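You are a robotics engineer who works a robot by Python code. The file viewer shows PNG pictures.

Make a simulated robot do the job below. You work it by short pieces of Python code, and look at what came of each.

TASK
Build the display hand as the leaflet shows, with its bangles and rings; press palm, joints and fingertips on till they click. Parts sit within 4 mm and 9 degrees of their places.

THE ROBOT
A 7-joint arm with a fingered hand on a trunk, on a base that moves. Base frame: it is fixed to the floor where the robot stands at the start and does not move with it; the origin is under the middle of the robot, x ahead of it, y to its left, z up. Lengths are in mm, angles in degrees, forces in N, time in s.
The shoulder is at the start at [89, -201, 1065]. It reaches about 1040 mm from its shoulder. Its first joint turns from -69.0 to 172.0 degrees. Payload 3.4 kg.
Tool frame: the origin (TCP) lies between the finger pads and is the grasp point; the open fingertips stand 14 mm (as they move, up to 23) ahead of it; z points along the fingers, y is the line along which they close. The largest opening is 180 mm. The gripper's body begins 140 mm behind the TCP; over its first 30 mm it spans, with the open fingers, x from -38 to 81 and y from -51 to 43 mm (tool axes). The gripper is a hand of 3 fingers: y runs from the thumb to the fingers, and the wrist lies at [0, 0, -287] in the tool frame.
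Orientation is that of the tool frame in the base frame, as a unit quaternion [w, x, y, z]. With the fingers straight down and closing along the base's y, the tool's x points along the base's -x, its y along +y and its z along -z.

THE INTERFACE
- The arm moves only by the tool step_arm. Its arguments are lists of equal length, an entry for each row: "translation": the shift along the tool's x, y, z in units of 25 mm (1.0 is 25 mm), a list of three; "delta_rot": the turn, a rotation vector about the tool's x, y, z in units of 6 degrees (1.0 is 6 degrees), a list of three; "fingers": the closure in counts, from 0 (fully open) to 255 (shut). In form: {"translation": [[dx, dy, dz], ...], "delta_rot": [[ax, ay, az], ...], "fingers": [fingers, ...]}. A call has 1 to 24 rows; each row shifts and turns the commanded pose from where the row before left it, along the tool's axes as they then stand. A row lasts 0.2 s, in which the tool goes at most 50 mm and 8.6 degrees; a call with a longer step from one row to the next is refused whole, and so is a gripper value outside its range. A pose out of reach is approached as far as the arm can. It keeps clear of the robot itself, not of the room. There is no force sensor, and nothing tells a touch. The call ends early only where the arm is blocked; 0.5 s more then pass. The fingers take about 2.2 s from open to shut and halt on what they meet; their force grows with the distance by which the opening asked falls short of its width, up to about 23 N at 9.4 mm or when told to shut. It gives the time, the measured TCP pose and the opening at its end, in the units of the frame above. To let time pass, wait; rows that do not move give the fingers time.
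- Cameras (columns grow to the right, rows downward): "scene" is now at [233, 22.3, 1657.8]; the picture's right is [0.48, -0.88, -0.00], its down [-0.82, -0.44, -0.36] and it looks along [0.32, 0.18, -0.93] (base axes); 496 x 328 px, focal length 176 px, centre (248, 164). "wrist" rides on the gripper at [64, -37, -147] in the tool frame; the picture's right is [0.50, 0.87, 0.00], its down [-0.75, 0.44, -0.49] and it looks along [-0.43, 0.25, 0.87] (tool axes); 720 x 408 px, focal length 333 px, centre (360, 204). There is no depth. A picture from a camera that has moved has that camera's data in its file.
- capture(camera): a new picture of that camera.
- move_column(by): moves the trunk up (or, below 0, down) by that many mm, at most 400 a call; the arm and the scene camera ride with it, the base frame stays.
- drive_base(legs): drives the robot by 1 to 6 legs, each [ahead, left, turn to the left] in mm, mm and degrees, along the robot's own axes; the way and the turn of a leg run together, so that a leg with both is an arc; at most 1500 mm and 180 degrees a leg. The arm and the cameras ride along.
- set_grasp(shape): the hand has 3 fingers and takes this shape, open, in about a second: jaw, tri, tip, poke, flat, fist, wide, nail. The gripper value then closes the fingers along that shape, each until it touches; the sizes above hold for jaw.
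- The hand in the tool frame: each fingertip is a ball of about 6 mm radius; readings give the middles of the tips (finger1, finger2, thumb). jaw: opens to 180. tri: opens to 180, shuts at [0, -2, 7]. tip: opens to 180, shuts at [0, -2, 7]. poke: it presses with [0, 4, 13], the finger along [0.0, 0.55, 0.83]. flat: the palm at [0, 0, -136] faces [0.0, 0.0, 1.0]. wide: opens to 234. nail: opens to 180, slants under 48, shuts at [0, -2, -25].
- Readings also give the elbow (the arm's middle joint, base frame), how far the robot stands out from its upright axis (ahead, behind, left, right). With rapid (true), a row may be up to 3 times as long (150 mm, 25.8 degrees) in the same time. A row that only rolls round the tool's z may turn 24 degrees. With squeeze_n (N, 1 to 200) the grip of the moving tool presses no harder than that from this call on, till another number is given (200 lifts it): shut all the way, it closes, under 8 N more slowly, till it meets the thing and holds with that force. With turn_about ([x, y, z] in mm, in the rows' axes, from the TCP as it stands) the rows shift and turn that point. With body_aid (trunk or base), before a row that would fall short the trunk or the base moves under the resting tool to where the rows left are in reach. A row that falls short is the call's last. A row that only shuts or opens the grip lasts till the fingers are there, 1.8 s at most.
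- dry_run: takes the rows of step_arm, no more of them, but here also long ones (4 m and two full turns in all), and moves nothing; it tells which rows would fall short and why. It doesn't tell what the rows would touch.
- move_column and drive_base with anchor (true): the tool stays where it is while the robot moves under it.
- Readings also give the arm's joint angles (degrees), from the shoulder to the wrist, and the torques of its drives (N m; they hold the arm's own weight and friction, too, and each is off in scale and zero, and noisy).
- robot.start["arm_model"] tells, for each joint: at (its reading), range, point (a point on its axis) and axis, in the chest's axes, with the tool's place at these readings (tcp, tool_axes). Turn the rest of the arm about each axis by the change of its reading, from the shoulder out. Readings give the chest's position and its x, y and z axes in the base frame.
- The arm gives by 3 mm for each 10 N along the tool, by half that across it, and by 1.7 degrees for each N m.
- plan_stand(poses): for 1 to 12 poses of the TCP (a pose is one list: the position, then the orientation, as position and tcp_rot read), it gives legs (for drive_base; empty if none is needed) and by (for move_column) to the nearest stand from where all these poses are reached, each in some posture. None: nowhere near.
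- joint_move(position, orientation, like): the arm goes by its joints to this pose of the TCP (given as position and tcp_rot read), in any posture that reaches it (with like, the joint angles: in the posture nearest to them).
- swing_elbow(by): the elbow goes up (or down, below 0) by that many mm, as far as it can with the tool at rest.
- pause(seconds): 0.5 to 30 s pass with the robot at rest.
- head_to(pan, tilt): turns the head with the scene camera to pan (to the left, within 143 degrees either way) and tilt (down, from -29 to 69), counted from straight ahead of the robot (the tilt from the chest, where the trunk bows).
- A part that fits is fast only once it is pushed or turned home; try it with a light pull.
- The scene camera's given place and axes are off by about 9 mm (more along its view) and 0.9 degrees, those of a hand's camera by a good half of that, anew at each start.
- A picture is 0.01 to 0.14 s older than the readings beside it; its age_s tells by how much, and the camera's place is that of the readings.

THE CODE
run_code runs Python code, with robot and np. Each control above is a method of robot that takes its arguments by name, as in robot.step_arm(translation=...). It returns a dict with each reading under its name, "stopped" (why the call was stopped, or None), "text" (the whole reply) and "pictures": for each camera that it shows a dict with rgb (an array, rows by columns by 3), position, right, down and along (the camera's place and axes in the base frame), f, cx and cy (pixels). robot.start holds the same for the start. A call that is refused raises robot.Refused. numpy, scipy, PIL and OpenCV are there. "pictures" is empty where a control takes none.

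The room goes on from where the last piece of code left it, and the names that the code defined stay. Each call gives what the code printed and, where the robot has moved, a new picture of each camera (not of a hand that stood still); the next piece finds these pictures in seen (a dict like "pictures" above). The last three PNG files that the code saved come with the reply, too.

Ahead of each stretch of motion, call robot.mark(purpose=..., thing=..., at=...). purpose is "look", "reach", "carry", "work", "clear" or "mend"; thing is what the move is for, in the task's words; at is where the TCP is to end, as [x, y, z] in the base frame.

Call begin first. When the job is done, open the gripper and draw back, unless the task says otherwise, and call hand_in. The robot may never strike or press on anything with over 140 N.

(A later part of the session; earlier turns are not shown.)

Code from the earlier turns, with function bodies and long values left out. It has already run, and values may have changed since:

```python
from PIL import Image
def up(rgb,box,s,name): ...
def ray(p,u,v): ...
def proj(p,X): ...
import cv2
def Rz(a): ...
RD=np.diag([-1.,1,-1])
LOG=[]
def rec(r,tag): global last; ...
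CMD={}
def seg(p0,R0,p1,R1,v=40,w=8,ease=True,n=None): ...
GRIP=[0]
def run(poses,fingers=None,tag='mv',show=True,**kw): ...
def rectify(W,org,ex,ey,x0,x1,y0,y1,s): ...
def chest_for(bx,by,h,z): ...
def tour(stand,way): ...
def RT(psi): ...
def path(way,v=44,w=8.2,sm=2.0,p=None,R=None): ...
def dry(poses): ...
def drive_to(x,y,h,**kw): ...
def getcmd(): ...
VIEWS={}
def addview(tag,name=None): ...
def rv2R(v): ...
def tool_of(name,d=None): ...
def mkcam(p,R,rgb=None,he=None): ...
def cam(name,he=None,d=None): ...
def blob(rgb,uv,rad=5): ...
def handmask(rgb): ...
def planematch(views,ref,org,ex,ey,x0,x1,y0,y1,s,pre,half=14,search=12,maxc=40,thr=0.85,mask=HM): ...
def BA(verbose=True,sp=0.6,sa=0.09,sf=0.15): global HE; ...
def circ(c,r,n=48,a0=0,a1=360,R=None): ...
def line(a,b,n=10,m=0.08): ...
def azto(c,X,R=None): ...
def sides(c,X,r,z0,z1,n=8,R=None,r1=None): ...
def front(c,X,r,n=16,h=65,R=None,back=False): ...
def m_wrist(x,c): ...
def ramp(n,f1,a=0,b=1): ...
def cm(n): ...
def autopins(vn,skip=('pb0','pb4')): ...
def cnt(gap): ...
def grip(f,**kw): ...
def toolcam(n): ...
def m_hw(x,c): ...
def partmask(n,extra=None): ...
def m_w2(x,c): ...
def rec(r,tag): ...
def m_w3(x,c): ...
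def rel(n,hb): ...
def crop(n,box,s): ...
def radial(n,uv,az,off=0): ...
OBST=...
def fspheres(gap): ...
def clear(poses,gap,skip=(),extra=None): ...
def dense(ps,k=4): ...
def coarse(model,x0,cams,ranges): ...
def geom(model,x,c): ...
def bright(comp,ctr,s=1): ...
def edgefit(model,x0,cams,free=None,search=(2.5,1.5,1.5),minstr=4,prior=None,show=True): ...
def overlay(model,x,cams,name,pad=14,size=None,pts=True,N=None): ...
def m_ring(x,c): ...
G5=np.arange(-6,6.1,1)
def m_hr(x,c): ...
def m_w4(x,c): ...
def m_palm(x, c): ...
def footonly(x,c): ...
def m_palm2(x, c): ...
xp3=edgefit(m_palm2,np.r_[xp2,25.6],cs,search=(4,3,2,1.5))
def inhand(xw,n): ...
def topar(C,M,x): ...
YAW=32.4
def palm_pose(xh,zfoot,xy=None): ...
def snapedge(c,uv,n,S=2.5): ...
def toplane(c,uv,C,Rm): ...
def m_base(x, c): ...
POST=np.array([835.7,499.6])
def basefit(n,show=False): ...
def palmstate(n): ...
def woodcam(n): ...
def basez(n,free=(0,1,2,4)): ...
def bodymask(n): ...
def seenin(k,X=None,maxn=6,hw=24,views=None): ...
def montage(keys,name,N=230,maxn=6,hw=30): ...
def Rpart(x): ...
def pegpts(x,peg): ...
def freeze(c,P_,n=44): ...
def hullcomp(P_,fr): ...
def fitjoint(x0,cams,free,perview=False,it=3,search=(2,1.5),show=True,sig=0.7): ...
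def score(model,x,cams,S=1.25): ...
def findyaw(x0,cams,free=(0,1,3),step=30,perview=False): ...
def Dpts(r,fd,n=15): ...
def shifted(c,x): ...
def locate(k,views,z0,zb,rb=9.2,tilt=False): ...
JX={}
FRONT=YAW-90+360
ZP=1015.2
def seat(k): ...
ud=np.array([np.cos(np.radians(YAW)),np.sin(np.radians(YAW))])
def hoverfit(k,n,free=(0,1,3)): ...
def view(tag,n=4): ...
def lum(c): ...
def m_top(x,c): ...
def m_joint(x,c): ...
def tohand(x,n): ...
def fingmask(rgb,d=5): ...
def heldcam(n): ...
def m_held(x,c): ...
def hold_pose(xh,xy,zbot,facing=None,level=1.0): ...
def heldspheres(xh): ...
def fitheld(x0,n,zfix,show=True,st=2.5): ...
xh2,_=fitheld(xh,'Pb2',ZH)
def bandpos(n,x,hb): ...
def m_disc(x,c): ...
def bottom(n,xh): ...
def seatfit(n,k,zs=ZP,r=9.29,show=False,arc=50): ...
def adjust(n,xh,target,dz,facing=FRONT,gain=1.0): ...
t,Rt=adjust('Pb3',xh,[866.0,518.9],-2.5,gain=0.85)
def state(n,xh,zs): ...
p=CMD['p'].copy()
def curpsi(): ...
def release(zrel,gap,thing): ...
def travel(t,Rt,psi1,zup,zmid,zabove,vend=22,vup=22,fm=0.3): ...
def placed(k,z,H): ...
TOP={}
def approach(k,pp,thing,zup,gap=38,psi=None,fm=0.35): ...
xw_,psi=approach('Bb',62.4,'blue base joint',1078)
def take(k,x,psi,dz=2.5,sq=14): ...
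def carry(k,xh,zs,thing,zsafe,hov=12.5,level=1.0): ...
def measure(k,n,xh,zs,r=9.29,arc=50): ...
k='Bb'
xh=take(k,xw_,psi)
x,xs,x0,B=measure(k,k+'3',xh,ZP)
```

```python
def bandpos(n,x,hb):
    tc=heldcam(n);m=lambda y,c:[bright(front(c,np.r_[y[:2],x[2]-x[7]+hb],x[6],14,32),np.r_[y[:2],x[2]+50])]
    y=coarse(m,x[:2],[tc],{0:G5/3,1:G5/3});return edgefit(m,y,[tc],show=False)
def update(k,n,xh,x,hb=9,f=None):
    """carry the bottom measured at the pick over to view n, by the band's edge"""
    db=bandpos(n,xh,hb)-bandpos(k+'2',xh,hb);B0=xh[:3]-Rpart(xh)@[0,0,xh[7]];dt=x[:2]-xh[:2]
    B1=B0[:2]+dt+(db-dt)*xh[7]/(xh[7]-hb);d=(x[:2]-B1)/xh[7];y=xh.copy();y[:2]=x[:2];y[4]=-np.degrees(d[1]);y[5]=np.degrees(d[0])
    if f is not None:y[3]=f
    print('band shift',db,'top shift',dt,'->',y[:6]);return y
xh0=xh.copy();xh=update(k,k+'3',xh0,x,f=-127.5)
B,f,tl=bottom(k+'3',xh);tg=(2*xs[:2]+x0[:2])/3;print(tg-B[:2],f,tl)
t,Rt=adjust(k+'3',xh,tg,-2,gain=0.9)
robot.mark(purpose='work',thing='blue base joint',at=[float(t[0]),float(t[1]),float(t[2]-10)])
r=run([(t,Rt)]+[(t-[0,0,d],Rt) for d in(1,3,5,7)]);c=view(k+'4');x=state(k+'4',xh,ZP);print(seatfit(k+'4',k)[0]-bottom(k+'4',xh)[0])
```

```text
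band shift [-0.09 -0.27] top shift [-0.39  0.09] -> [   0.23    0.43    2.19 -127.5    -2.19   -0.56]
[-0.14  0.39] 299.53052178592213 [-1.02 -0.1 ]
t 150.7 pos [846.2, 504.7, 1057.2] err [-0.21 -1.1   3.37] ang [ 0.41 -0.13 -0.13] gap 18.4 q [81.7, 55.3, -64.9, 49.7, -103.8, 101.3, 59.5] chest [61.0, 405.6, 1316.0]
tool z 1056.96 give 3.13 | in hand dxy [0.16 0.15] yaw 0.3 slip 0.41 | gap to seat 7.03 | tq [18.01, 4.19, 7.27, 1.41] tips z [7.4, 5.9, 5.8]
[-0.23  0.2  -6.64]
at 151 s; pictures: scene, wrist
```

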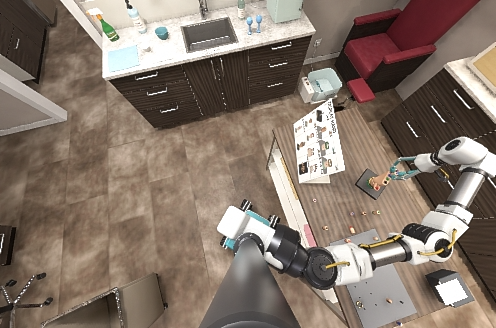

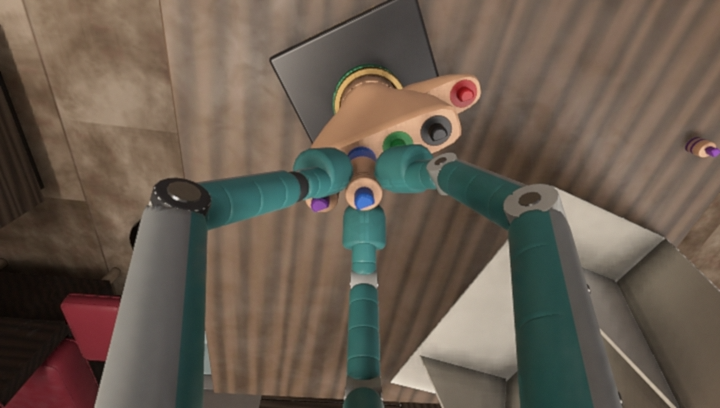

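```python
p=CMD['p'].copy()
r=run([(p-[0,0,d],Rt) for d in(2,4,6,8,10)]);c=view(k+'5');x=state(k+'5',xh,ZP);print(seatfit(k+'5',k)[0]-bottom(k+'5',xh)[0])
```

```text
t 152.1 pos [846.9, 506.6, 1049.0] err [0.49 0.8  5.17] ang [ 0.19 -0.01 -0.04] gap 18.6 q [81.2, 54.9, -65.1, 49.0, -103.9, 100.7, 59.2] chest [61.5, 404.9, 1315.8]
tool z 1050.26 give 6.43 | in hand dxy [0.46 0.44] yaw -1.2 slip 1.18 | gap to seat 1.10 | tq [15.46, 2.5, 5.35, 0.44] tips z [7.4, 5.9, 5.8]
[-0.07 -0.14  0.06]
at 152 s; pictures: scene, wrist
```

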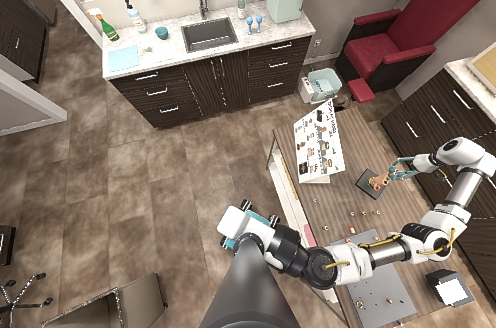

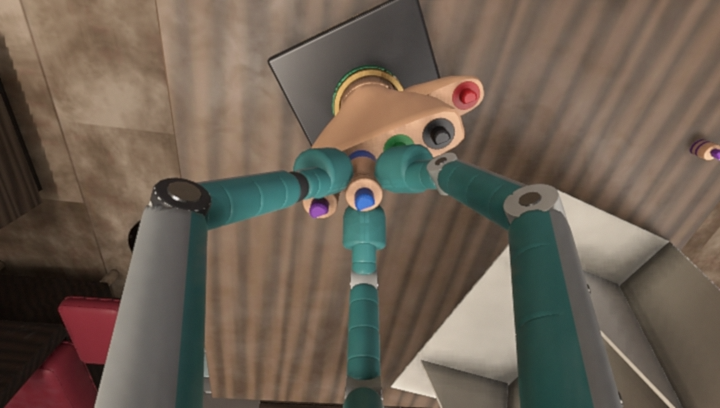

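```python
def home_and_pull(k,xh,zs,more=5):
    p=CMD['p'].copy();Rt=CMD['R']
    r=run([(p-[0,0,d],Rt) for d in(more/2,more)],show=False);view(k+'6');state(k+'6',xh,zs);z=STATE['zt']+STATE['slip']-0.3;g0=STATE['gap']
    r=run([(np.r_[p[:2],zz],Rt) for zz in(z-4,z+.5,z+3.3)],show=False);view(k+'7');state(k+'7',xh,zs)
    print('HOLDS' if abs(STATE['gap']-g0)<1.1 and STATE['give']<-1.2 else 'CHECK');return z
STATE={}
def state(n,xh,zs):
    x,_=fitheld(xh,n,xh[2],show=False);p,R=tool_of(n);b=basez(n);zt=p[2]-(b[4]-880)
    tc=toolcam(n);o,d=ray(tc,*proj(tc,x[:3]));hz=np.r_[o[:2]-xh[:2],0];hz/=np.linalg.norm(hz);s=((xh[:3]-o)@hz)/(d@hz);zs_=(o+s*d)[2]
    STATE.update(zt=zt,give=zt-CMD['p'][2],slip=zs_-xh[2],gap=zt+zs_-xh[7]-zs)
    print(f'tool z {zt:.2f} give {zt-CMD["p"][2]:.2f} (read {last["position"][2]-CMD["p"][2]:.1f}) | in hand dxy {np.round(x[:2]-xh[:2],2)} yaw {x[3]-xh[3]:.1f} slip {zs_-xh[2]:.2f} | gap to seat {zt+zs_-xh[7]-zs:.2f} | tq',last['joint torques'][:4])
    return x
z=home_and_pull(k,xh,ZP)
Image.fromarray(np.hstack([crop(n,(305,125,400,225),5) for n in(k+'5',k+'6',k+'7')])).save('a.png')
```

```text
tool z 1049.59 give 10.76 (read 9.7) | in hand dxy [0.77 0.58] yaw -2.0 slip 1.80 | gap to seat 1.05 | tq [10.85, 0.91, 2.77, 0.14]
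tool z 1051.41 give -2.98 (read -4.5) | in hand dxy [0.04 0.21] yaw -0.6 slip 0.27 | gap to seat 1.34 | tq [22.96, 6.65, 9.4, 1.41]
HOLDS
at 154 s; pictures: scene, wrist, a.png
```

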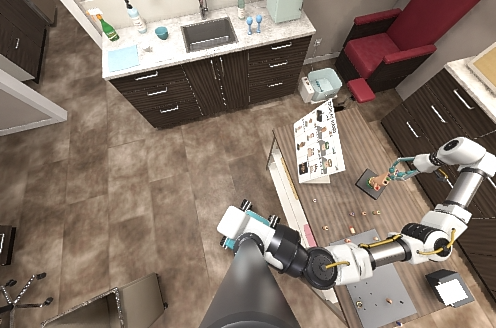

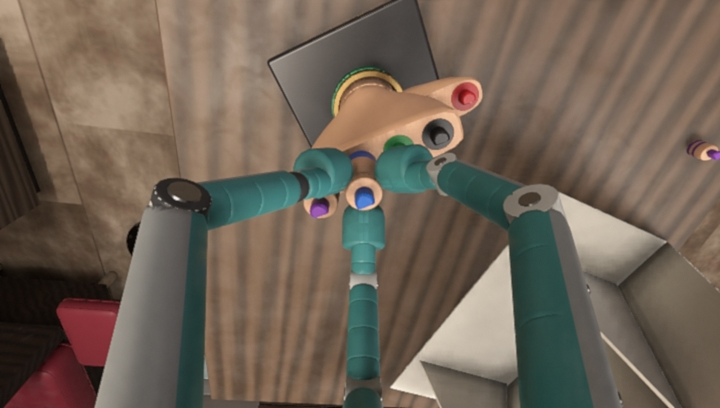

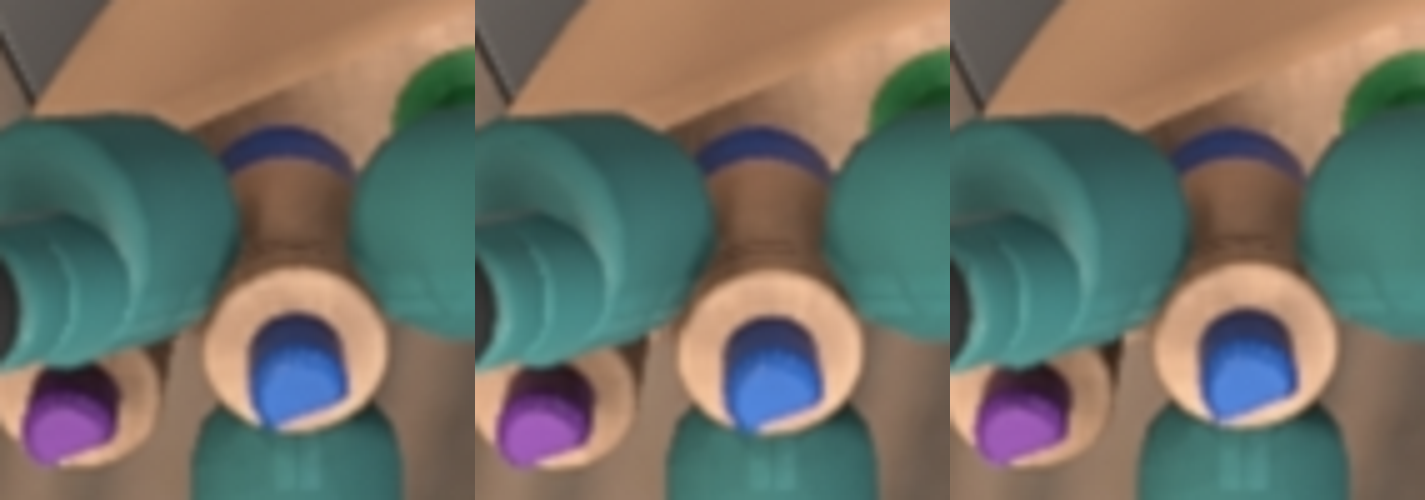

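```python
def bandw(n,xh,hb=9):
    tc=heldcam(n);y=bandpos(n,xh,hb);C=np.r_[y,xh[2]-xh[7]+hb]
    m=lambda z,c:[front(c,C-[0,0,z[0]],xh[6],12,25)]
    cc={**tc,'rgb':tc['col']};z=coarse(m,[hb+2],[cc],{0:np.arange(-4,5,.5)});return round(float(edgefit(m,z,[tc],show=False,minstr=2)[0]),2)
print([(n,bandw(n,xh)) for n in('Bb2','Bb4','Bb5','Bb6','Bb7')])
print([(n,bandw(n,xh2)) for n in('Pb2','Pb5','Pb6','Pb7','Pb8')])
```

```text
[('Bb2', 9.51), ('Bb4', 15.99), ('Bb5', 9.98), ('Bb6', 10.02), ('Bb7', 9.42)]
[('Pb2', 9.48), ('Pb5', 15.69), ('Pb6', 9.9), ('Pb7', 9.84), ('Pb8', 9.65)]
at 154 s; pictures: none, as the robot has not moved
```

```python
release(z,32,'blue base joint');placed('Bb',ZP,37.8);del OBST['pegB']
k='Gb';print(clear([(np.r_[seat(k),ZP+40-2],RT(182.4))],15,skip=['pegG']))
xw_,psi=approach(k,182.4,'green base joint',1088,fm=0.55)
```

```text
[((1.6, 0), 'Bb'), ((16.4, 0), 'pegK'), ((22.8, 0), 'Pb')]
psi 57.0 11 every row is in reach [((11.5, 3), 'Bb'), ((15.2, 0), 'Pb'), ((21.1, 37), 'Gb')] [((30.2, 0), 'Km'), ((33.5, 0), 'palm'), ((63.6, 1), 'pegK')]
t 157.9 pos [776.9, 337.4, 933.4] err [ 1.54 -1.6  -0.06] ang [-0.21  0.15 -0.03] gap 38.8 q [59.0, 83.3, -68.1, 80.3, -92.3, 80.2, 76.5] chest [62.5, 402.7, 1316.4]
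fit [775.63, 339.86, 901.46, 178.28, 0.0, 0.0, 9.45, 39.76, 4.72, 2.6, 8.7, 0.8] sd [0.05, 0.07, 1.91] n ['93/98'] mad 0.22
prior [775.36 339.   901.46 177.  ] err [ 1.18 -0.99 -0.77]
at 158 s; pictures: scene, wrist, a.png
```

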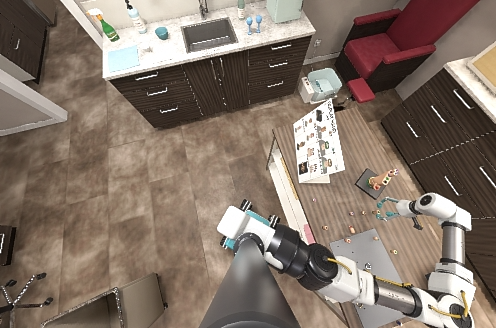

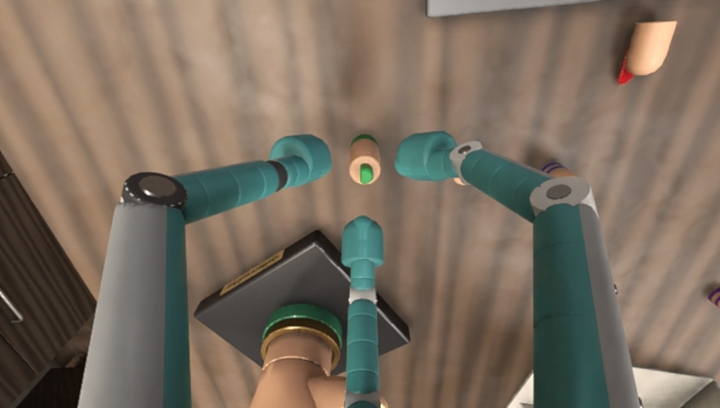

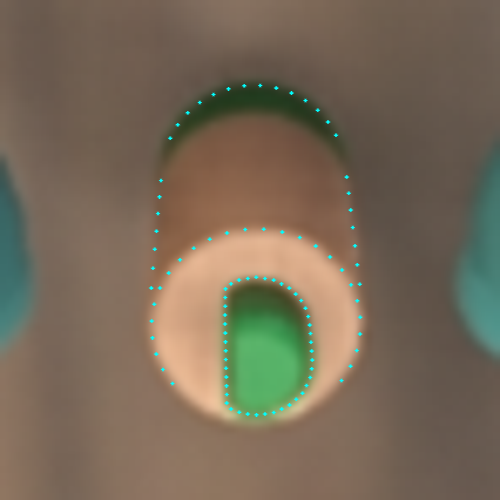

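```python
def take(k,x,psi,dz=2.5,sq=14):
    err=tool_of(k+'1')[0]-CMD['p']
    t=np.r_[x[:2]-0.6*err[:2],x[2]-dz-0.3*err[2]]-Rz(psi)@[0,.7,0]
    r=run(path([(t,RT(psi))],v=12),show=False);r=grip(255,squeeze_n=sq);view(k+'2')
    assert 10<r['finger_gap']<21
    zt=0.6*tool_of(k+'2')[0][2]+0.4*(CMD['p'][2]+0.5);xh=tohand(x,k+'2');f0=xh[3];xh[2]=x[2]-zt;xh[4:6]=0
    xh[:2]=[0,1.2];xh,cc=fitheld(xh,k+'2',xh[2]);overlay(m_held,xh,[cc],'a.png',pad=25,N=500)
    print('facing in hand: expected %.1f seen %.1f'%(f0,xh[3]));xh[3]=f0+0.75*((xh[3]-f0+180)%360-180);xh[6]=x[6];return xh
xh=take(k,xw_,psi,dz=2.0)
carry(k,xh,ZP,'green base joint',1068,hov=17)
x,xs,x0,B=measure(k,k+'3',xh,ZP)
```

```text
t 160.9 pos [777.2, 338.3, 900.0] err [ 1.69 -1.77  0.31] ang [-0.05  0.1  -0.03] gap 17.8 q [56.3, 82.0, -69.3, 78.8, -92.3, 76.2, 76.1] chest [62.5, 402.8, 1316.4]
tips [[11.9, 6.2, 7.3], [-12.0, 8.7, 6.9], [0.1, -11.3, 5.9]]
fit [1.02, 2.72, 1.45, 126.83, -3.16, 0.2, 9.57, 39.76, 4.72, 2.6, 8.7, 0.8] sd [0.06, 0.06, 1.8, 0.24, 0.21, 0.06] n ['86/90'] mad 0.14
facing in hand: expected 121.3 seen 126.8
psi 176.9 23 every row is in reach [((5.9, 84), 'Bb'), ((7.8, 87), 'pegG'), ((16.0, 87), 'pegK')]
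t 166.0 pos [826.3, 493.5, 1071.2] err [-0.38 -2.22  0.84] ang [-0.06  0.06 -0.15] gap 16.3 q [82.8, 57.6, -66.4, 57.8, -105.2, 104.5, -42.5] chest [63.2, 405.9, 1316.0]
in hand d [ 0.38  0.81  0.   -4.23  2.36 -0.05] | seat [ 825.3   493.41 1016.48] by base [824.97 493.9 ] | bottom [ 825.18  491.58 1033.18] facing 302.2 tilt [0.04 0.05] | offset [0.11 1.84] [-0.21  2.32] gap 16.7 err [-0.31 -1.54  0.97]
at 166 s; pictures: scene, wrist, a.png, b.png
```

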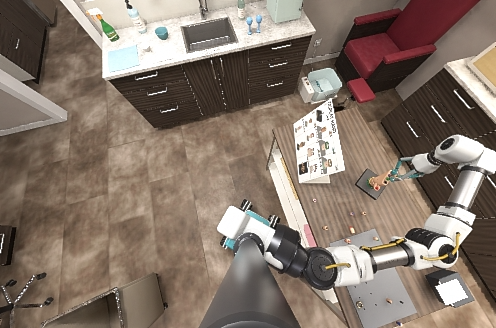

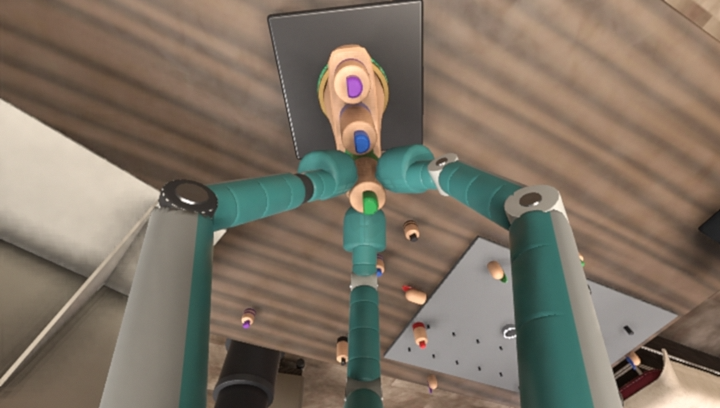

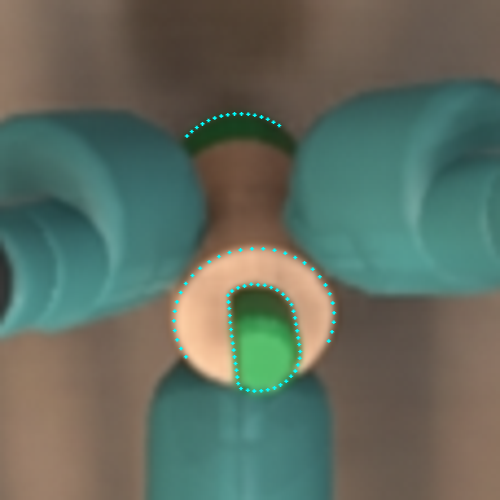

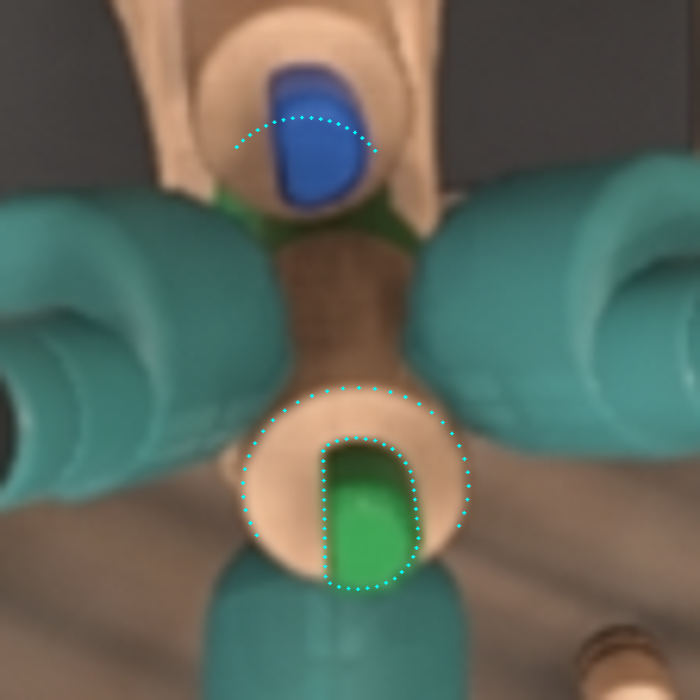

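```python
def topfit(n,k,b=None,free=(0,1,3),**kw):
    b=basez(n) if b is None else b;c=lum(cm(n));c['mask']=fingmask(c['col'],3)
    x=JX[k].copy();x[:3]=np.r_[b[:2]+seat(k)-POST,TOP[k]+b[4]-880];x[3]=FRONT;x[4:6]=0
    x,cs=fitjoint(x,[{**c,'nobody':1,**kw}],free,it=3,show=False);return x,b
for kk in('Pb','Bb'):
    xx,b=topfit(k+'3',kk);print(kk,xx[:4],'-> green seat',xx[:2]+seat('G')-seat(kk))
xh0=xh.copy();xh=update(k,k+'3',xh0,x,f=122.5)
print(bottom(k+'3',xh),x0)
tc=heldcam(k+'3');m=lambda y,c:[front(c,np.r_[y[:2],xh[2]-xh[7]+9],9.45,14,32)]
overlay(m,bandpos(k+'3',xh0,9),[{**tc,'rgb':tc['col']}],'a.png',pad=12,N=500)
```

```text
Pb [ 866.04  519.39 1044.48  302.49] -> green seat [825.3  493.54]
Bb [ 845.29  505.13 1054.28  303.59] -> green seat [824.94 492.22]
band shift [0.18 1.01] top shift [0.38 0.81] -> [  1.41   3.53   1.45 122.5   -2.77   0.58]
(array([ 825.  ,  490.52, 1033.23]), np.float64(299.27781545391855), array([-0.31,  0.45])) [ 824.97  493.9  1016.48]
at 166 s; pictures: a.png
```

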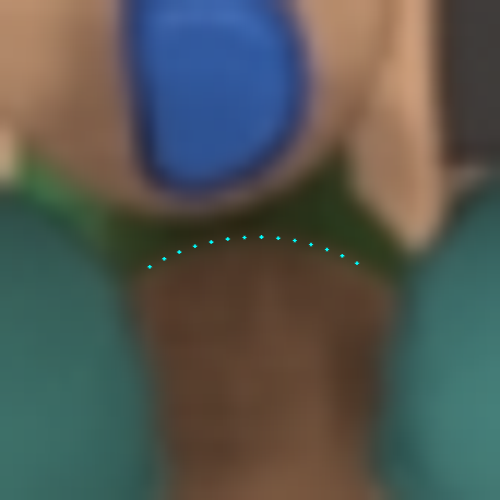

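```python
t,Rt=adjust(k+'3',xh,[825.1,493.6],-5.5,gain=0.9)
r=run(seg(CMD['p'],CMD['R'],t,Rt,n=3));c=view(k+'3b');n=k+'3b'
x=state(n,xh,ZP)
for kk in('Pb','Bb'):
    xx,b=topfit(n,kk);print(kk,xx[:4],'-> green seat',xx[:2]+seat('G')-seat(kk))
print(bottom(n,xh),b[:2]+seat('G')-POST,tool_of(n)[0]-CMD['p'])
up(c['rgb'],(320,110,410,225),6,'a.png')
```

```text
t 167.1 pos [827.0, 496.4, 1063.7] err [ 0.2  -1.88 -1.18] ang [-0.03  0.27 -0.08] gap 15.0 q [82.1, 57.6, -66.3, 57.6, -104.7, 103.8, -45.7] chest [63.1, 405.7, 1316.0]
tool z 1063.91 give -0.97 (read -1.2) | in hand dxy [-0.06 -0.4 ] yaw -4.5 slip -0.49 | gap to seat 9.90 | tq [19.75, 3.76, 9.17, 1.48]
Pb [ 867.06  518.92 1043.39  300.78] -> green seat [826.32 493.07]
Bb [ 846.45  504.79 1053.19  300.87] -> green seat [826.1  491.87]
(array([ 824.91,  492.52, 1025.97]), np.float64(302.47355862770047), array([ 0.19, -0.05])) [825.98 493.59] [-0.37 -2.33 -0.78]
at 167 s; pictures: scene, wrist, a.png
```

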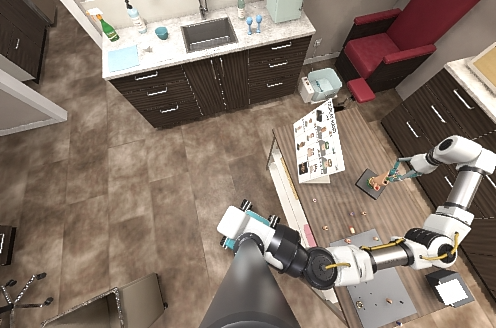

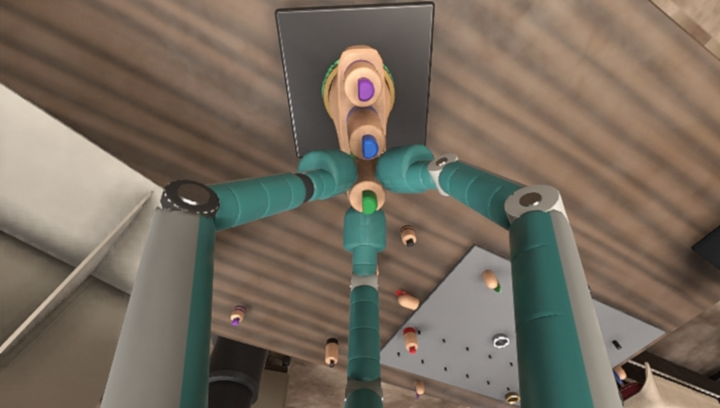

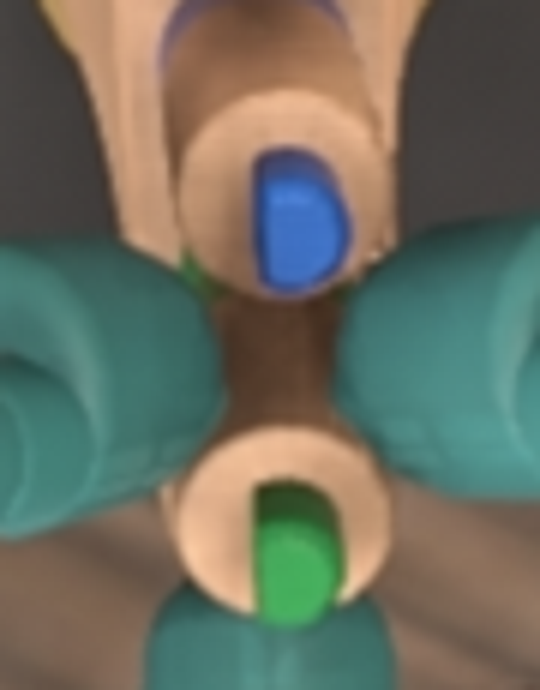

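```python
print([l['tips'] for l in LOG if l['tag'] in('Gb2','Gb3','Gb3b')])
xh[:2]=x[:2];xh[3]=x[3]
t,Rt=adjust(n,xh,[826.1,493.3],0,gain=1.0)
robot.mark(purpose='work',thing='green base joint',at=[float(t[0]),float(t[1]),float(t[2]-10)])
r=run([(t-[0,0,d],Rt) for d in(0,0.5,2,4,6,8)]);c=view(k+'4');x=state(k+'4',xh,ZP);n=k+'4'
xx,b=topfit(n,'Pb');print(xx[:2]+seat('G')-seat('P'),b[:2]+seat('G')-POST,bottom(n,xh),r['fingertips'])
up(c['rgb'],(320,110,410,225),6,'a.png')
```

```text
[[[11.9, 6.2, 7.3], [-12.0, 8.7, 6.9], [0.1, -11.3, 5.9]], [[11.2, 7.2, 6.0], [-12.5, 8.1, 6.6], [0.3, -10.4, 5.9]], [[11.2, 7.2, 6.0], [-12.4, 7.5, 7.5], [-0.2, -10.8, 5.7]]]
t 168.7 pos [827.5, 497.8, 1059.2] err [-0.06 -0.97  2.32] ang [-0.2  -0.02 -0.02] gap 15.0 q [81.8, 57.5, -66.7, 57.8, -105.0, 102.9, -49.9] chest [60.4, 405.5, 1316.1]
tool z 1058.94 give 2.06 (read 2.3) | in hand dxy [-0.38 -0.16] yaw 1.0 slip -0.77 | gap to seat 4.66 | tq [18.01, 2.48, 8.16, 0.49]
[825.9  493.04] [825.21 493.43] (array([ 826.33,  494.33, 1021.21]), np.float64(302.47289003402886), array([-0.2 ,  0.13])) [[11.2, 7.2, 6.0], [-12.4, 7.5, 7.5], [-0.2, -10.8, 5.7]]
at 169 s; pictures: scene, wrist, a.png
```

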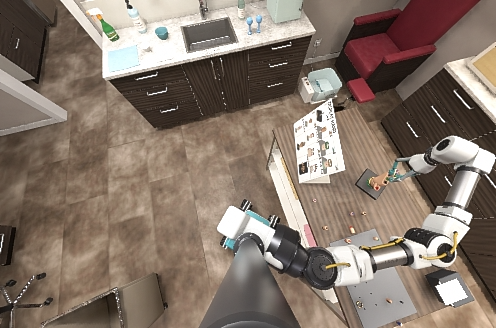

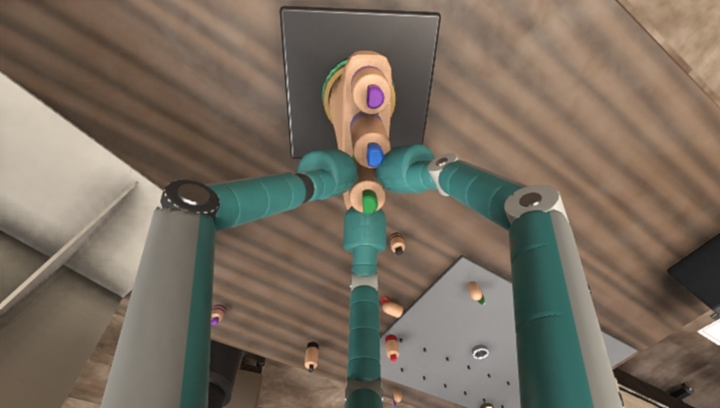

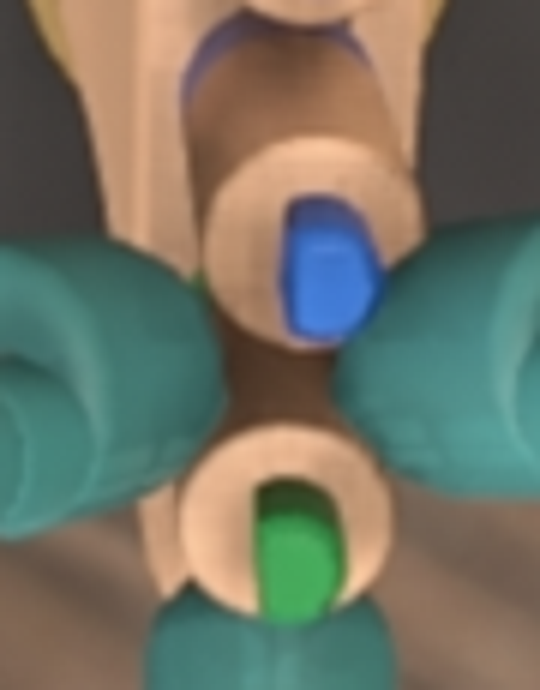

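```python
p=CMD['p']+[-.5,-.8,0]
r=run([(p-[0,0,d],Rt) for d in(2,4,6,8,9)]);c=view(k+'5');x=state(k+'5',xh,ZP)
assert STATE['gap']<2.5
z=home_and_pull(k,xh,ZP)
up(VIEWS[k+'7']['rgb'],(320,110,410,225),6,'a.png')
```

```text
t 169.9 pos [827.8, 496.2, 1052.6] err [ 0.74 -1.77  4.72] ang [-0.08 -0.24 -0.02] gap 16.1 q [81.1, 57.7, -66.7, 58.1, -104.9, 102.0, -49.8] chest [60.2, 406.4, 1316.8]
tool z 1052.40 give 4.52 (read 4.7) | in hand dxy [0.03 0.43] yaw 1.9 slip 0.47 | gap to seat -0.64 | tq [15.64, 3.78, 6.77, 0.98]
tool z 1051.56 give 8.68 (read 9.1) | in hand dxy [0.6  0.97] yaw 1.9 slip 1.87 | gap to seat -0.08 | tq [12.33, 1.52, 4.77, -0.12]
tool z 1053.39 give -3.04 (read -3.3) | in hand dxy [-0.27  0.2 ] yaw 2.9 slip -0.22 | gap to seat -0.34 | tq [23.08, 5.84, 11.45, 1.31]
HOLDS
at 171 s; pictures: scene, wrist, a.png
```

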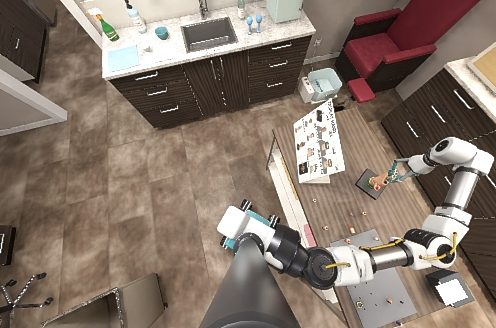

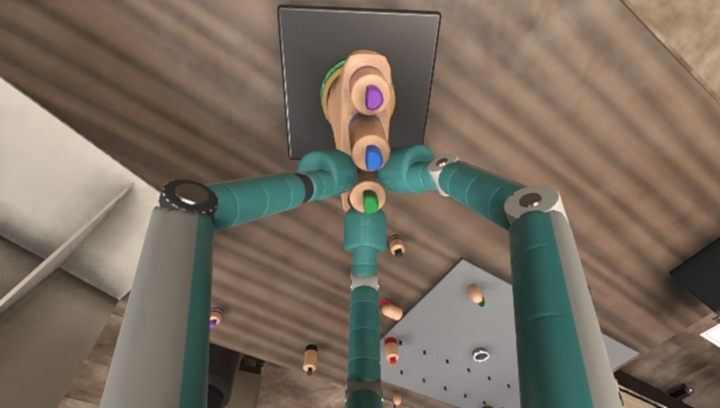

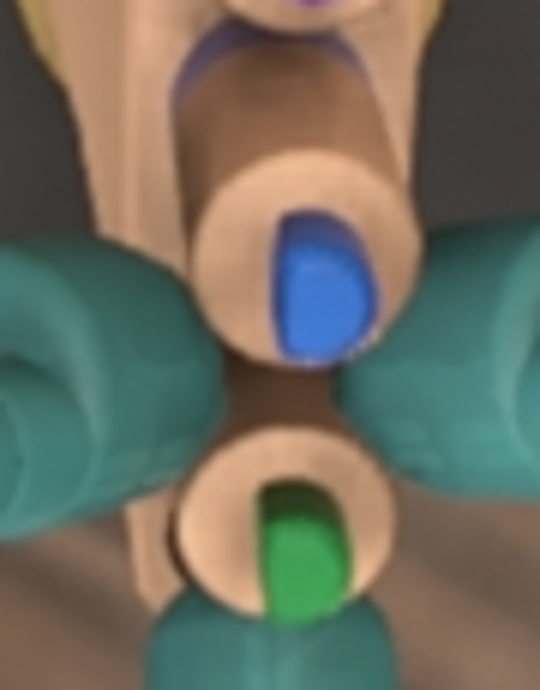

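```python
release(z,32,'green base joint');placed('Gb',ZP,39.7);del OBST['pegG']
k='Kb';xw_,psi=approach(k,62.4,'black base joint',1090,fm=0.33)
```

```text
psi 54.7 22 every row is in reach [((9.4, 0), 'Bb'), ((10.4, 0), 'Gb'), ((21.1, 81), 'Kb')] [((68.8, 0), 'Rb'), ((101.0, 0), 'Rt'), ((104.7, 0), 'Pm')]
t 178.6 pos [464.1, 333.3, 929.5] err [ 0.3  -0.56  1.15] ang [ 0.15 -0.05  0.23] gap 37.9 q [54.6, 100.8, -76.3, 138.0, -102.8, 70.7, 122.1] chest [60.5, 403.3, 1311.1]
fit [463.49, 334.81, 896.35, 297.41, 0.0, 0.0, 9.45, 34.41, 4.72, 2.6, 8.7, 0.8] sd [0.04, 0.06, 2.33] n ['96/98'] mad 0.14
prior [463.8  333.86 896.35 294.69] err [ 0.24 -0.7   1.  ]
at 179 s; pictures: scene, wrist, a.png
```

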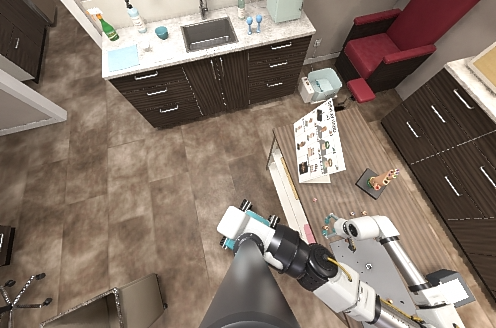

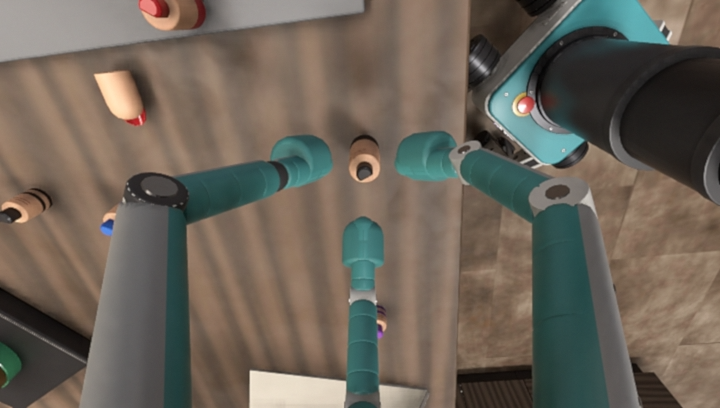

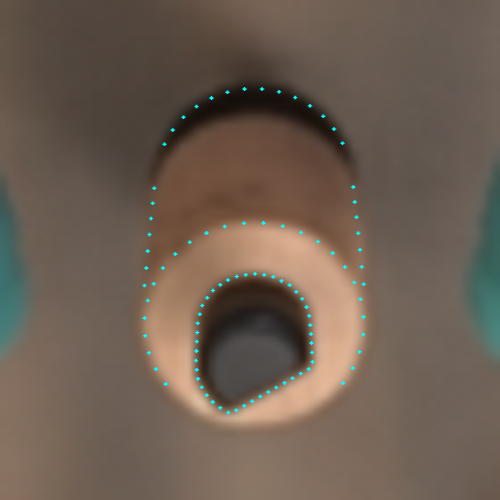

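```python
psi=56.5
def take(k,x,psi,dz=2.5,sq=14):
    err=tool_of(k+'1')[0]-CMD['p']
    t=np.r_[x[:2]-0.85*err[:2],x[2]-dz-0.3*err[2]]-Rz(psi)@[0,.6,0]
    r=run(path([(t,RT(psi))],v=12),show=False);r=grip(255,squeeze_n=sq);view(k+'2')
    assert 10<r['finger_gap']<21
    zt=0.6*tool_of(k+'2')[0][2]+0.4*(CMD['p'][2]+0.5);xh=tohand(x,k+'2');f0=xh[3];print('was at',xh[:2]);xh[2]=x[2]-zt;xh[4:6]=0
    xh[:2]=[0,1.2];xh,cc=fitheld(xh,k+'2',xh[2]);overlay(m_held,xh,[cc],'a.png',pad=25,N=500)
    print('facing in hand: expected %.1f seen %.1f'%(f0,xh[3]));xh[3]=f0+0.75*((xh[3]-f0+180)%360-180);xh[6]=x[6];return xh
xh=take(k,xw_,psi,dz=2.0)
carry(k,xh,ZP,'black base joint',1040,hov=13)
x,xs,x0,B=measure(k,k+'3',xh,ZP)
```

```text
t 181.6 pos [464.7, 332.5, 894.9] err [ 0.91 -2.57  0.85] ang [ 0.1   0.05 -0.04] gap 16.7 q [51.6, 98.1, -79.2, 135.8, -107.4, 67.1, 122.2] chest [60.5, 403.4, 1311.1]
tips [[10.4, 6.1, 6.0], [-12.2, 7.1, 7.2], [0.1, -12.8, 6.2]]
was at [0.57 2.05]
fit [3.69, 1.62, 1.39, -119.48, -1.29, 2.39, 9.65, 34.41, 4.72, 2.6, 8.7, 0.8] sd [0.06, 0.04, 3.12, 0.29, 0.22, 0.06] n ['83/90'] mad 0.12
facing in hand: expected -119.0 seen -119.5
psi 61.7 16 every row is in reach [((3.2, 59), 'Gb'), ((3.8, 59), 'pegK'), ((13.0, 59), 'palm')]
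t 185.9 pos [805.4, 474.4, 1059.3] err [ 0.58 -1.86 -1.73] ang [ 0.05  0.05 -0.02] gap 17.0 q [73.7, 65.7, -59.0, 68.9, -100.6, 99.9, 75.6] chest [61.0, 404.9, 1319.4]
in hand d [ 0.08 -0.62  0.   -1.66  0.5  -0.09] | seat [ 805.56  480.74 1014.63] by base [805.64 480.57] | bottom [ 805.63  478.7  1027.04] facing 302.3 tilt [ 0.1  -0.04] | offset [-0.07  2.04] [0.01 1.87] gap 12.4 err [ 0.55 -1.52 -1.16]
at 186 s; pictures: scene, wrist, a.png, b.png
```

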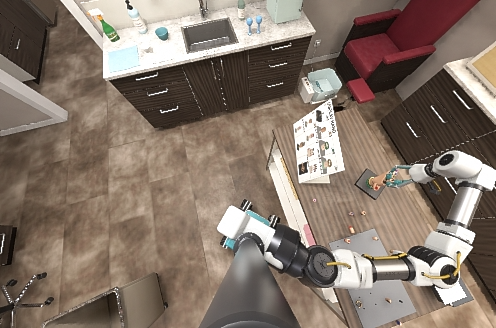

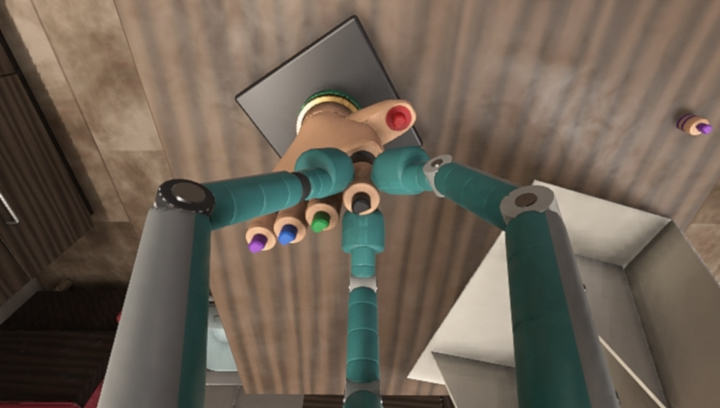

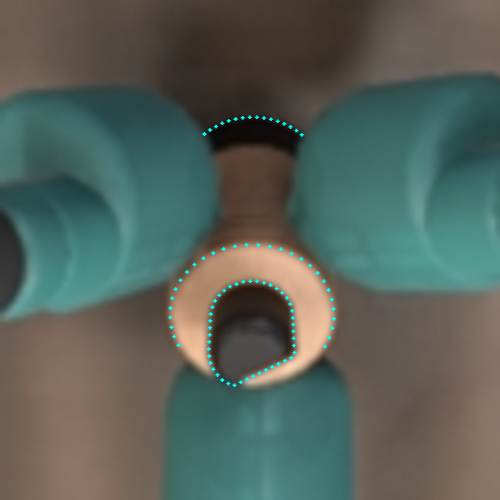

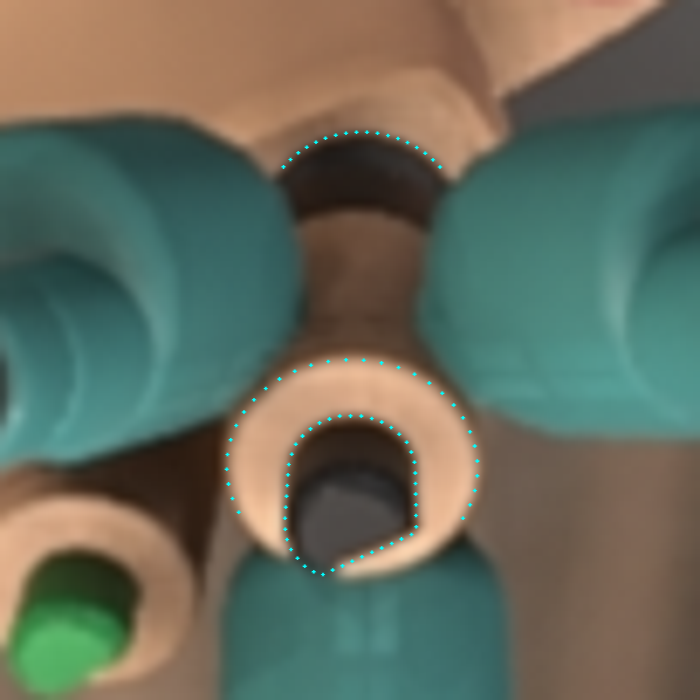

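```python
def refine(k,n,xh,xh0,zs,r=9.29,arc=50,hb=9,wf=0.7):
    x,cc=fitheld(xh,n,xh[2],show=False);y=update(k,n,xh0,x,hb=hb,f=xh[3]+wf*(x[3]-xh[3]))
    xs,x0=seatfit(n,k,zs,r,arc=arc);B,f,tl=bottom(n,y);print('seat',xs,'by base',x0[:2],'offset',xs[:2]-B[:2],'facing %.1f'%f,'tilt',tl,'gap %.1f'%(B[2]-xs[2]));return y,xs,B
xh0=xh.copy();xh,xs,B=refine(k,k+'3',xh,xh0,ZP)
t,Rt=adjust(k+'3',xh,xs,-2,gain=0.9)
r=run(seg(CMD['p'],CMD['R'],t,Rt,n=2));view(k+'3b');xh,xs,B=refine(k,k+'3b',xh,xh0,ZP)
```

```text
band shift [ 0.28 -0.28] top shift [ 0.08 -0.62] -> [   3.77    1.      1.39 -120.54   -0.52    1.94]
seat [ 805.56  480.74 1014.63] by base [805.64 480.57] offset [-0.37  1.81] facing 301.2 tilt [ 0.57 -0.8 ] gap 12.4
t 186.7 pos [804.1, 475.5, 1059.1] err [-0.14 -2.82  0.03] ang [ 0.12  0.04 -0.16] gap 17.3 q [73.9, 65.3, -59.3, 69.5, -101.4, 100.1, 75.1] chest [61.0, 405.0, 1319.4]
band shift [ 0.16 -0.22] top shift [-0.22 -0.53] -> [   3.47    1.09    1.39 -120.23   -0.59    1.54]
seat [ 805.39  480.23 1014.77] by base [805.61 480.04] offset [0.39 0.47] facing 302.6 tilt [-0.3  -0.36] gap 10.9
at 187 s; pictures: scene, wrist
```

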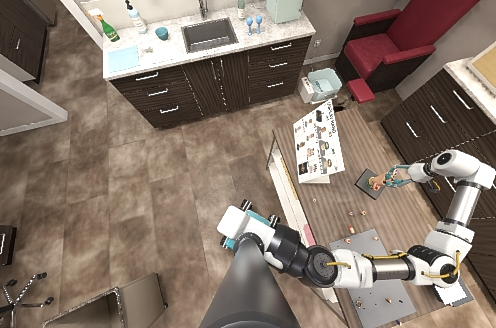

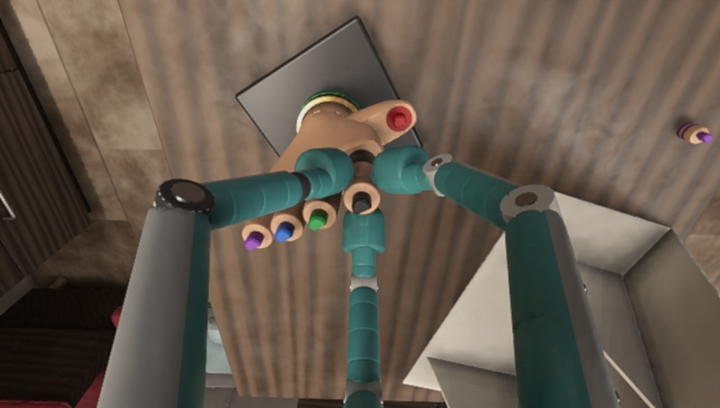

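```python
def insert(k,xh,zs,dxy,gap,thing,r=9.29,arc=50):
    robot.mark(purpose='work',thing=thing,at=[float(CMD['p'][0]),float(CMD['p'][1]),float(CMD['p'][2]-gap)])
    p=CMD['p']+np.r_[dxy,0];Rt=CMD['R'];D=gap-2.5
    run([(p-[0,0,d],Rt) for d in np.linspace(0,D,6)[1:]],show=False);view(k+'4');state(k+'4',xh,zs)
    off=seatfit(k+'4',k,zs,r,arc=arc)[0]-bottom(k+'4',xh)[0];print('offset',off);return off
def press(k,xh,zs,dxy=(0,0)):
    p=CMD['p']+np.r_[dxy,0];Rt=CMD['R'];D=STATE['gap']-STATE['give']+6.5
    run([(p-[0,0,d],Rt) for d in np.linspace(0,D,6)[1:]],show=False);view(k+'5');state(k+'5',xh,zs)
off=insert(k,xh,ZP,[.3,.1],10.9,'black base joint')
if STATE['gap']<7.6 and np.abs(off[:2]).max()<1.2:
    press(k,xh,ZP,off[:2]*.5)
    if STATE['gap']<2.8: z=home_and_pull(k,xh,ZP);print([(n,bandw(n,xh)) for n in(k+'2',k+'6',k+'7')])
```

```text
tool z 1053.27 give 2.60 (read 2.9) | in hand dxy [-0.09 -0.05] yaw 3.1 slip -0.19 | gap to seat 4.86 | tq [14.83, 7.27, 8.15, 0.54]
offset [ 0.7   0.32 -5.19]
tool z 1046.97 give 5.06 (read 4.3) | in hand dxy [0.97 0.54] yaw -2.0 slip 2.02 | gap to seat 0.78 | tq [12.62, 7.57, 6.42, 0.11]
tool z 1046.19 give 9.28 (read 8.7) | in hand dxy [1.42 0.59] yaw -0.6 slip 2.76 | gap to seat 0.74 | tq [10.49, 4.96, 4.24, -0.26]
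tool z 1049.10 give -2.85 (read -2.0) | in hand dxy [-0.01 -0.  ] yaw -0.6 slip -0.02 | gap to seat 0.86 | tq [21.45, 9.74, 13.07, 1.56]
HOLDS
[('Kb2', 9.7), ('Kb6', 10.41), ('Kb7', 10.51)]
at 192 s; pictures: scene, wrist
```

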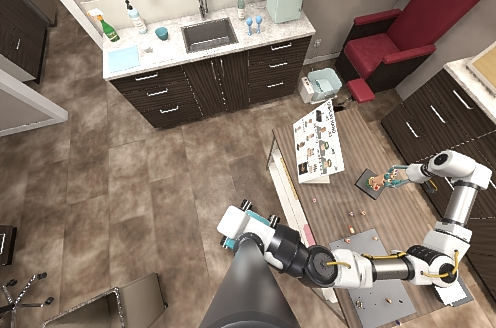

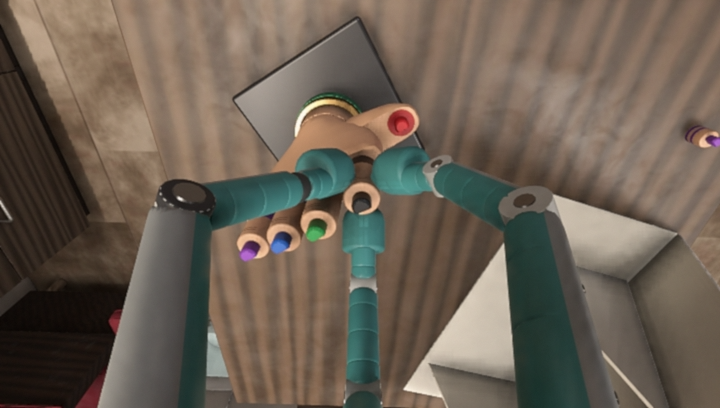

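```python
def basecam(n):
    """camera moved so that the base sits at its nominal place"""
    b=basez(n);c=lum(cm(n));c['mask']=fingmask(c['col'],3);c['position']=c['position']-np.r_[b[:2]-POST,b[4]-880];return c
cs=[basecam(n) for n in('Kb7','Kb3','Bb3','Bb7','Pb6','Pb3')]
def m_rd(x,c): az=azto(c,x[:3])[0];return [bright(circ(x[:3],x[3],24,az-115,az+115),x[:3],-1)]
x=coarse(m_rd,np.r_[seat('R'),ZP-42,9.3],cs,{0:G5/2,1:G5/2,2:G5});xr=edgefit(m_rd,x,cs);overlay(m_rd,xr,[{**c,'rgb':c['col']} for c in cs[::2]],'a.png',pad=20)
print('along',(xr[:2]-POST)@ud,'across',(xr[:2]-POST)@[-ud[1],ud[0]],'below top',ZP-xr[2])
for kk in('Pb','Bb','Gb'):
    cs=[basecam(n) for n in(('Kb7','Kb3','Gb3b','Gb7') if kk!='Gb' else ('Kb7','Kb3'))];x=JX[kk].copy();x[:3]=np.r_[seat(kk),TOP[kk]];x[3]=FRONT;x[4:6]=0
    x=coarse(m_top,x,cs,{0:G5/3,1:G5/3});x,_=fitjoint(x,[{**c,'nobody':1} for c in cs],[0,1,2,3] if kk!='Gb' else [0,1,3],show=False);print(kk,x[:2]-seat(kk),x[2]-ZP,x[3])
```

```text
fit [779.77, 464.21, 971.38, 9.37] sd [0.08, 0.07, 0.25, 0.04] n ['24/24', '24/24', '24/24', '24/24', '14/24', '14/24'] mad 0.15
along -66.18674674718025 across 0.08870767872196832 below top 43.8202307607761
Pb [ 0.53 -0.02] 30.16685245264489 304.4978701237499
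Bb [ 0.29 -1.36] 39.187559697518964 300.69752337606116
Gb [1.42 1.92] 39.700000000000045 307.94406372319804
at 192 s; pictures: a.png
```

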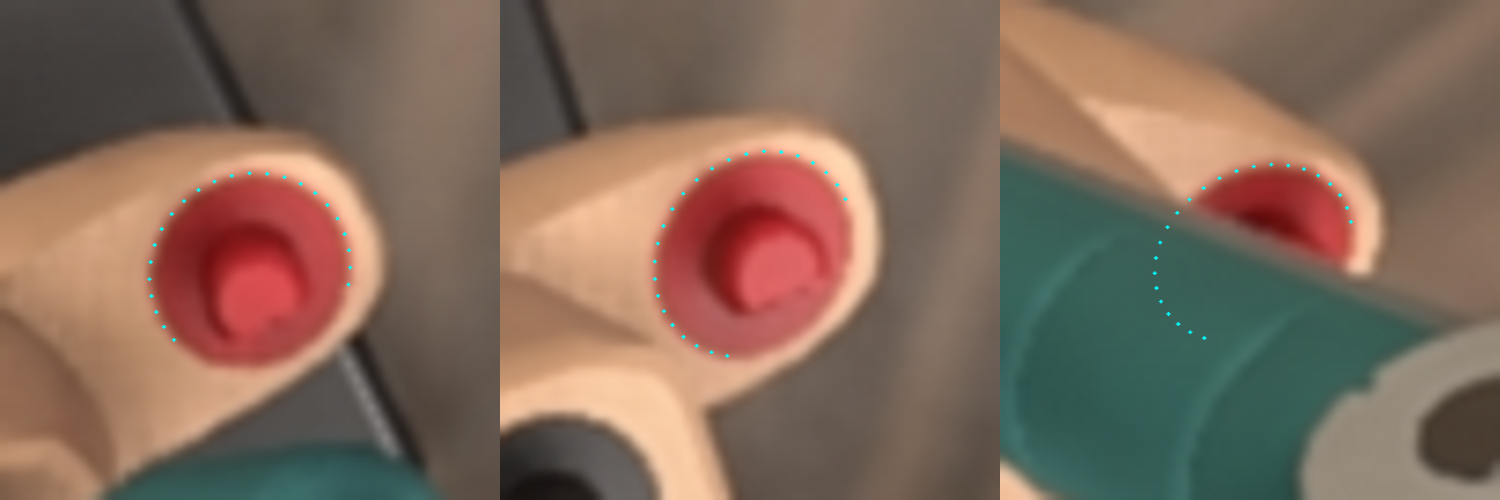

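```python
def seat(k):
    s={'P':36.2,'B':12.05,'G':-12.05,'K':-36.2,'R':-66.2}[k[0]];return POST+s*np.array([np.cos(np.radians(YAW)),np.sin(np.radians(YAW))])
ZR=971.4
e1=np.r_[ud,0];e2=np.array([-ud[1],ud[0],0])
def gridim(c,org,e1,e2,x0,x1,y0,y1,s):
    im=rectify(c,org,e1,e2,x0,x1,y0,y1,s).copy()
    for gx in range(x0,x1,5):
        for gy in range(y0,y1,5): cv2.circle(im,(int((gx-x0)*s),int((y1-gy)*s)),2 if gx%10==0 and gy%10==0 else 1,(0,255,255),-1)
    return im
a=gridim({**basecam('Bb3'),'rgb':VIEWS['Bb3']['rgb']},np.r_[POST,ZP],e1,e2,-70,-20,-25,25,12)
Rm=rv2R([xp3[6],xp3[7],0])@Rz(xp3[3])
c3=cam('bo3');xx=edgefit(lambda x,c:m_palm(x,c)[:1],xp3[:8],[cm('bo3')],free=[0,1],search=(5,3,2))
b=gridim(c3,xx[:3],Rm[:,0],Rm[:,1],-70,-20,-25,25,12)
Image.fromarray(np.hstack([a,b])).save('a.png')
up(VIEWS['Kb2']['rgb'],(290,130,440,270),8,'b.png')
```

```text
fit [781.27, -3.19, 952.08, -76.76, 24.12, 9.29, -0.07, 9.95] sd [0.09, 0.05] n ['9/22'] mad 0.06
at 192 s; pictures: a.png, b.png
```

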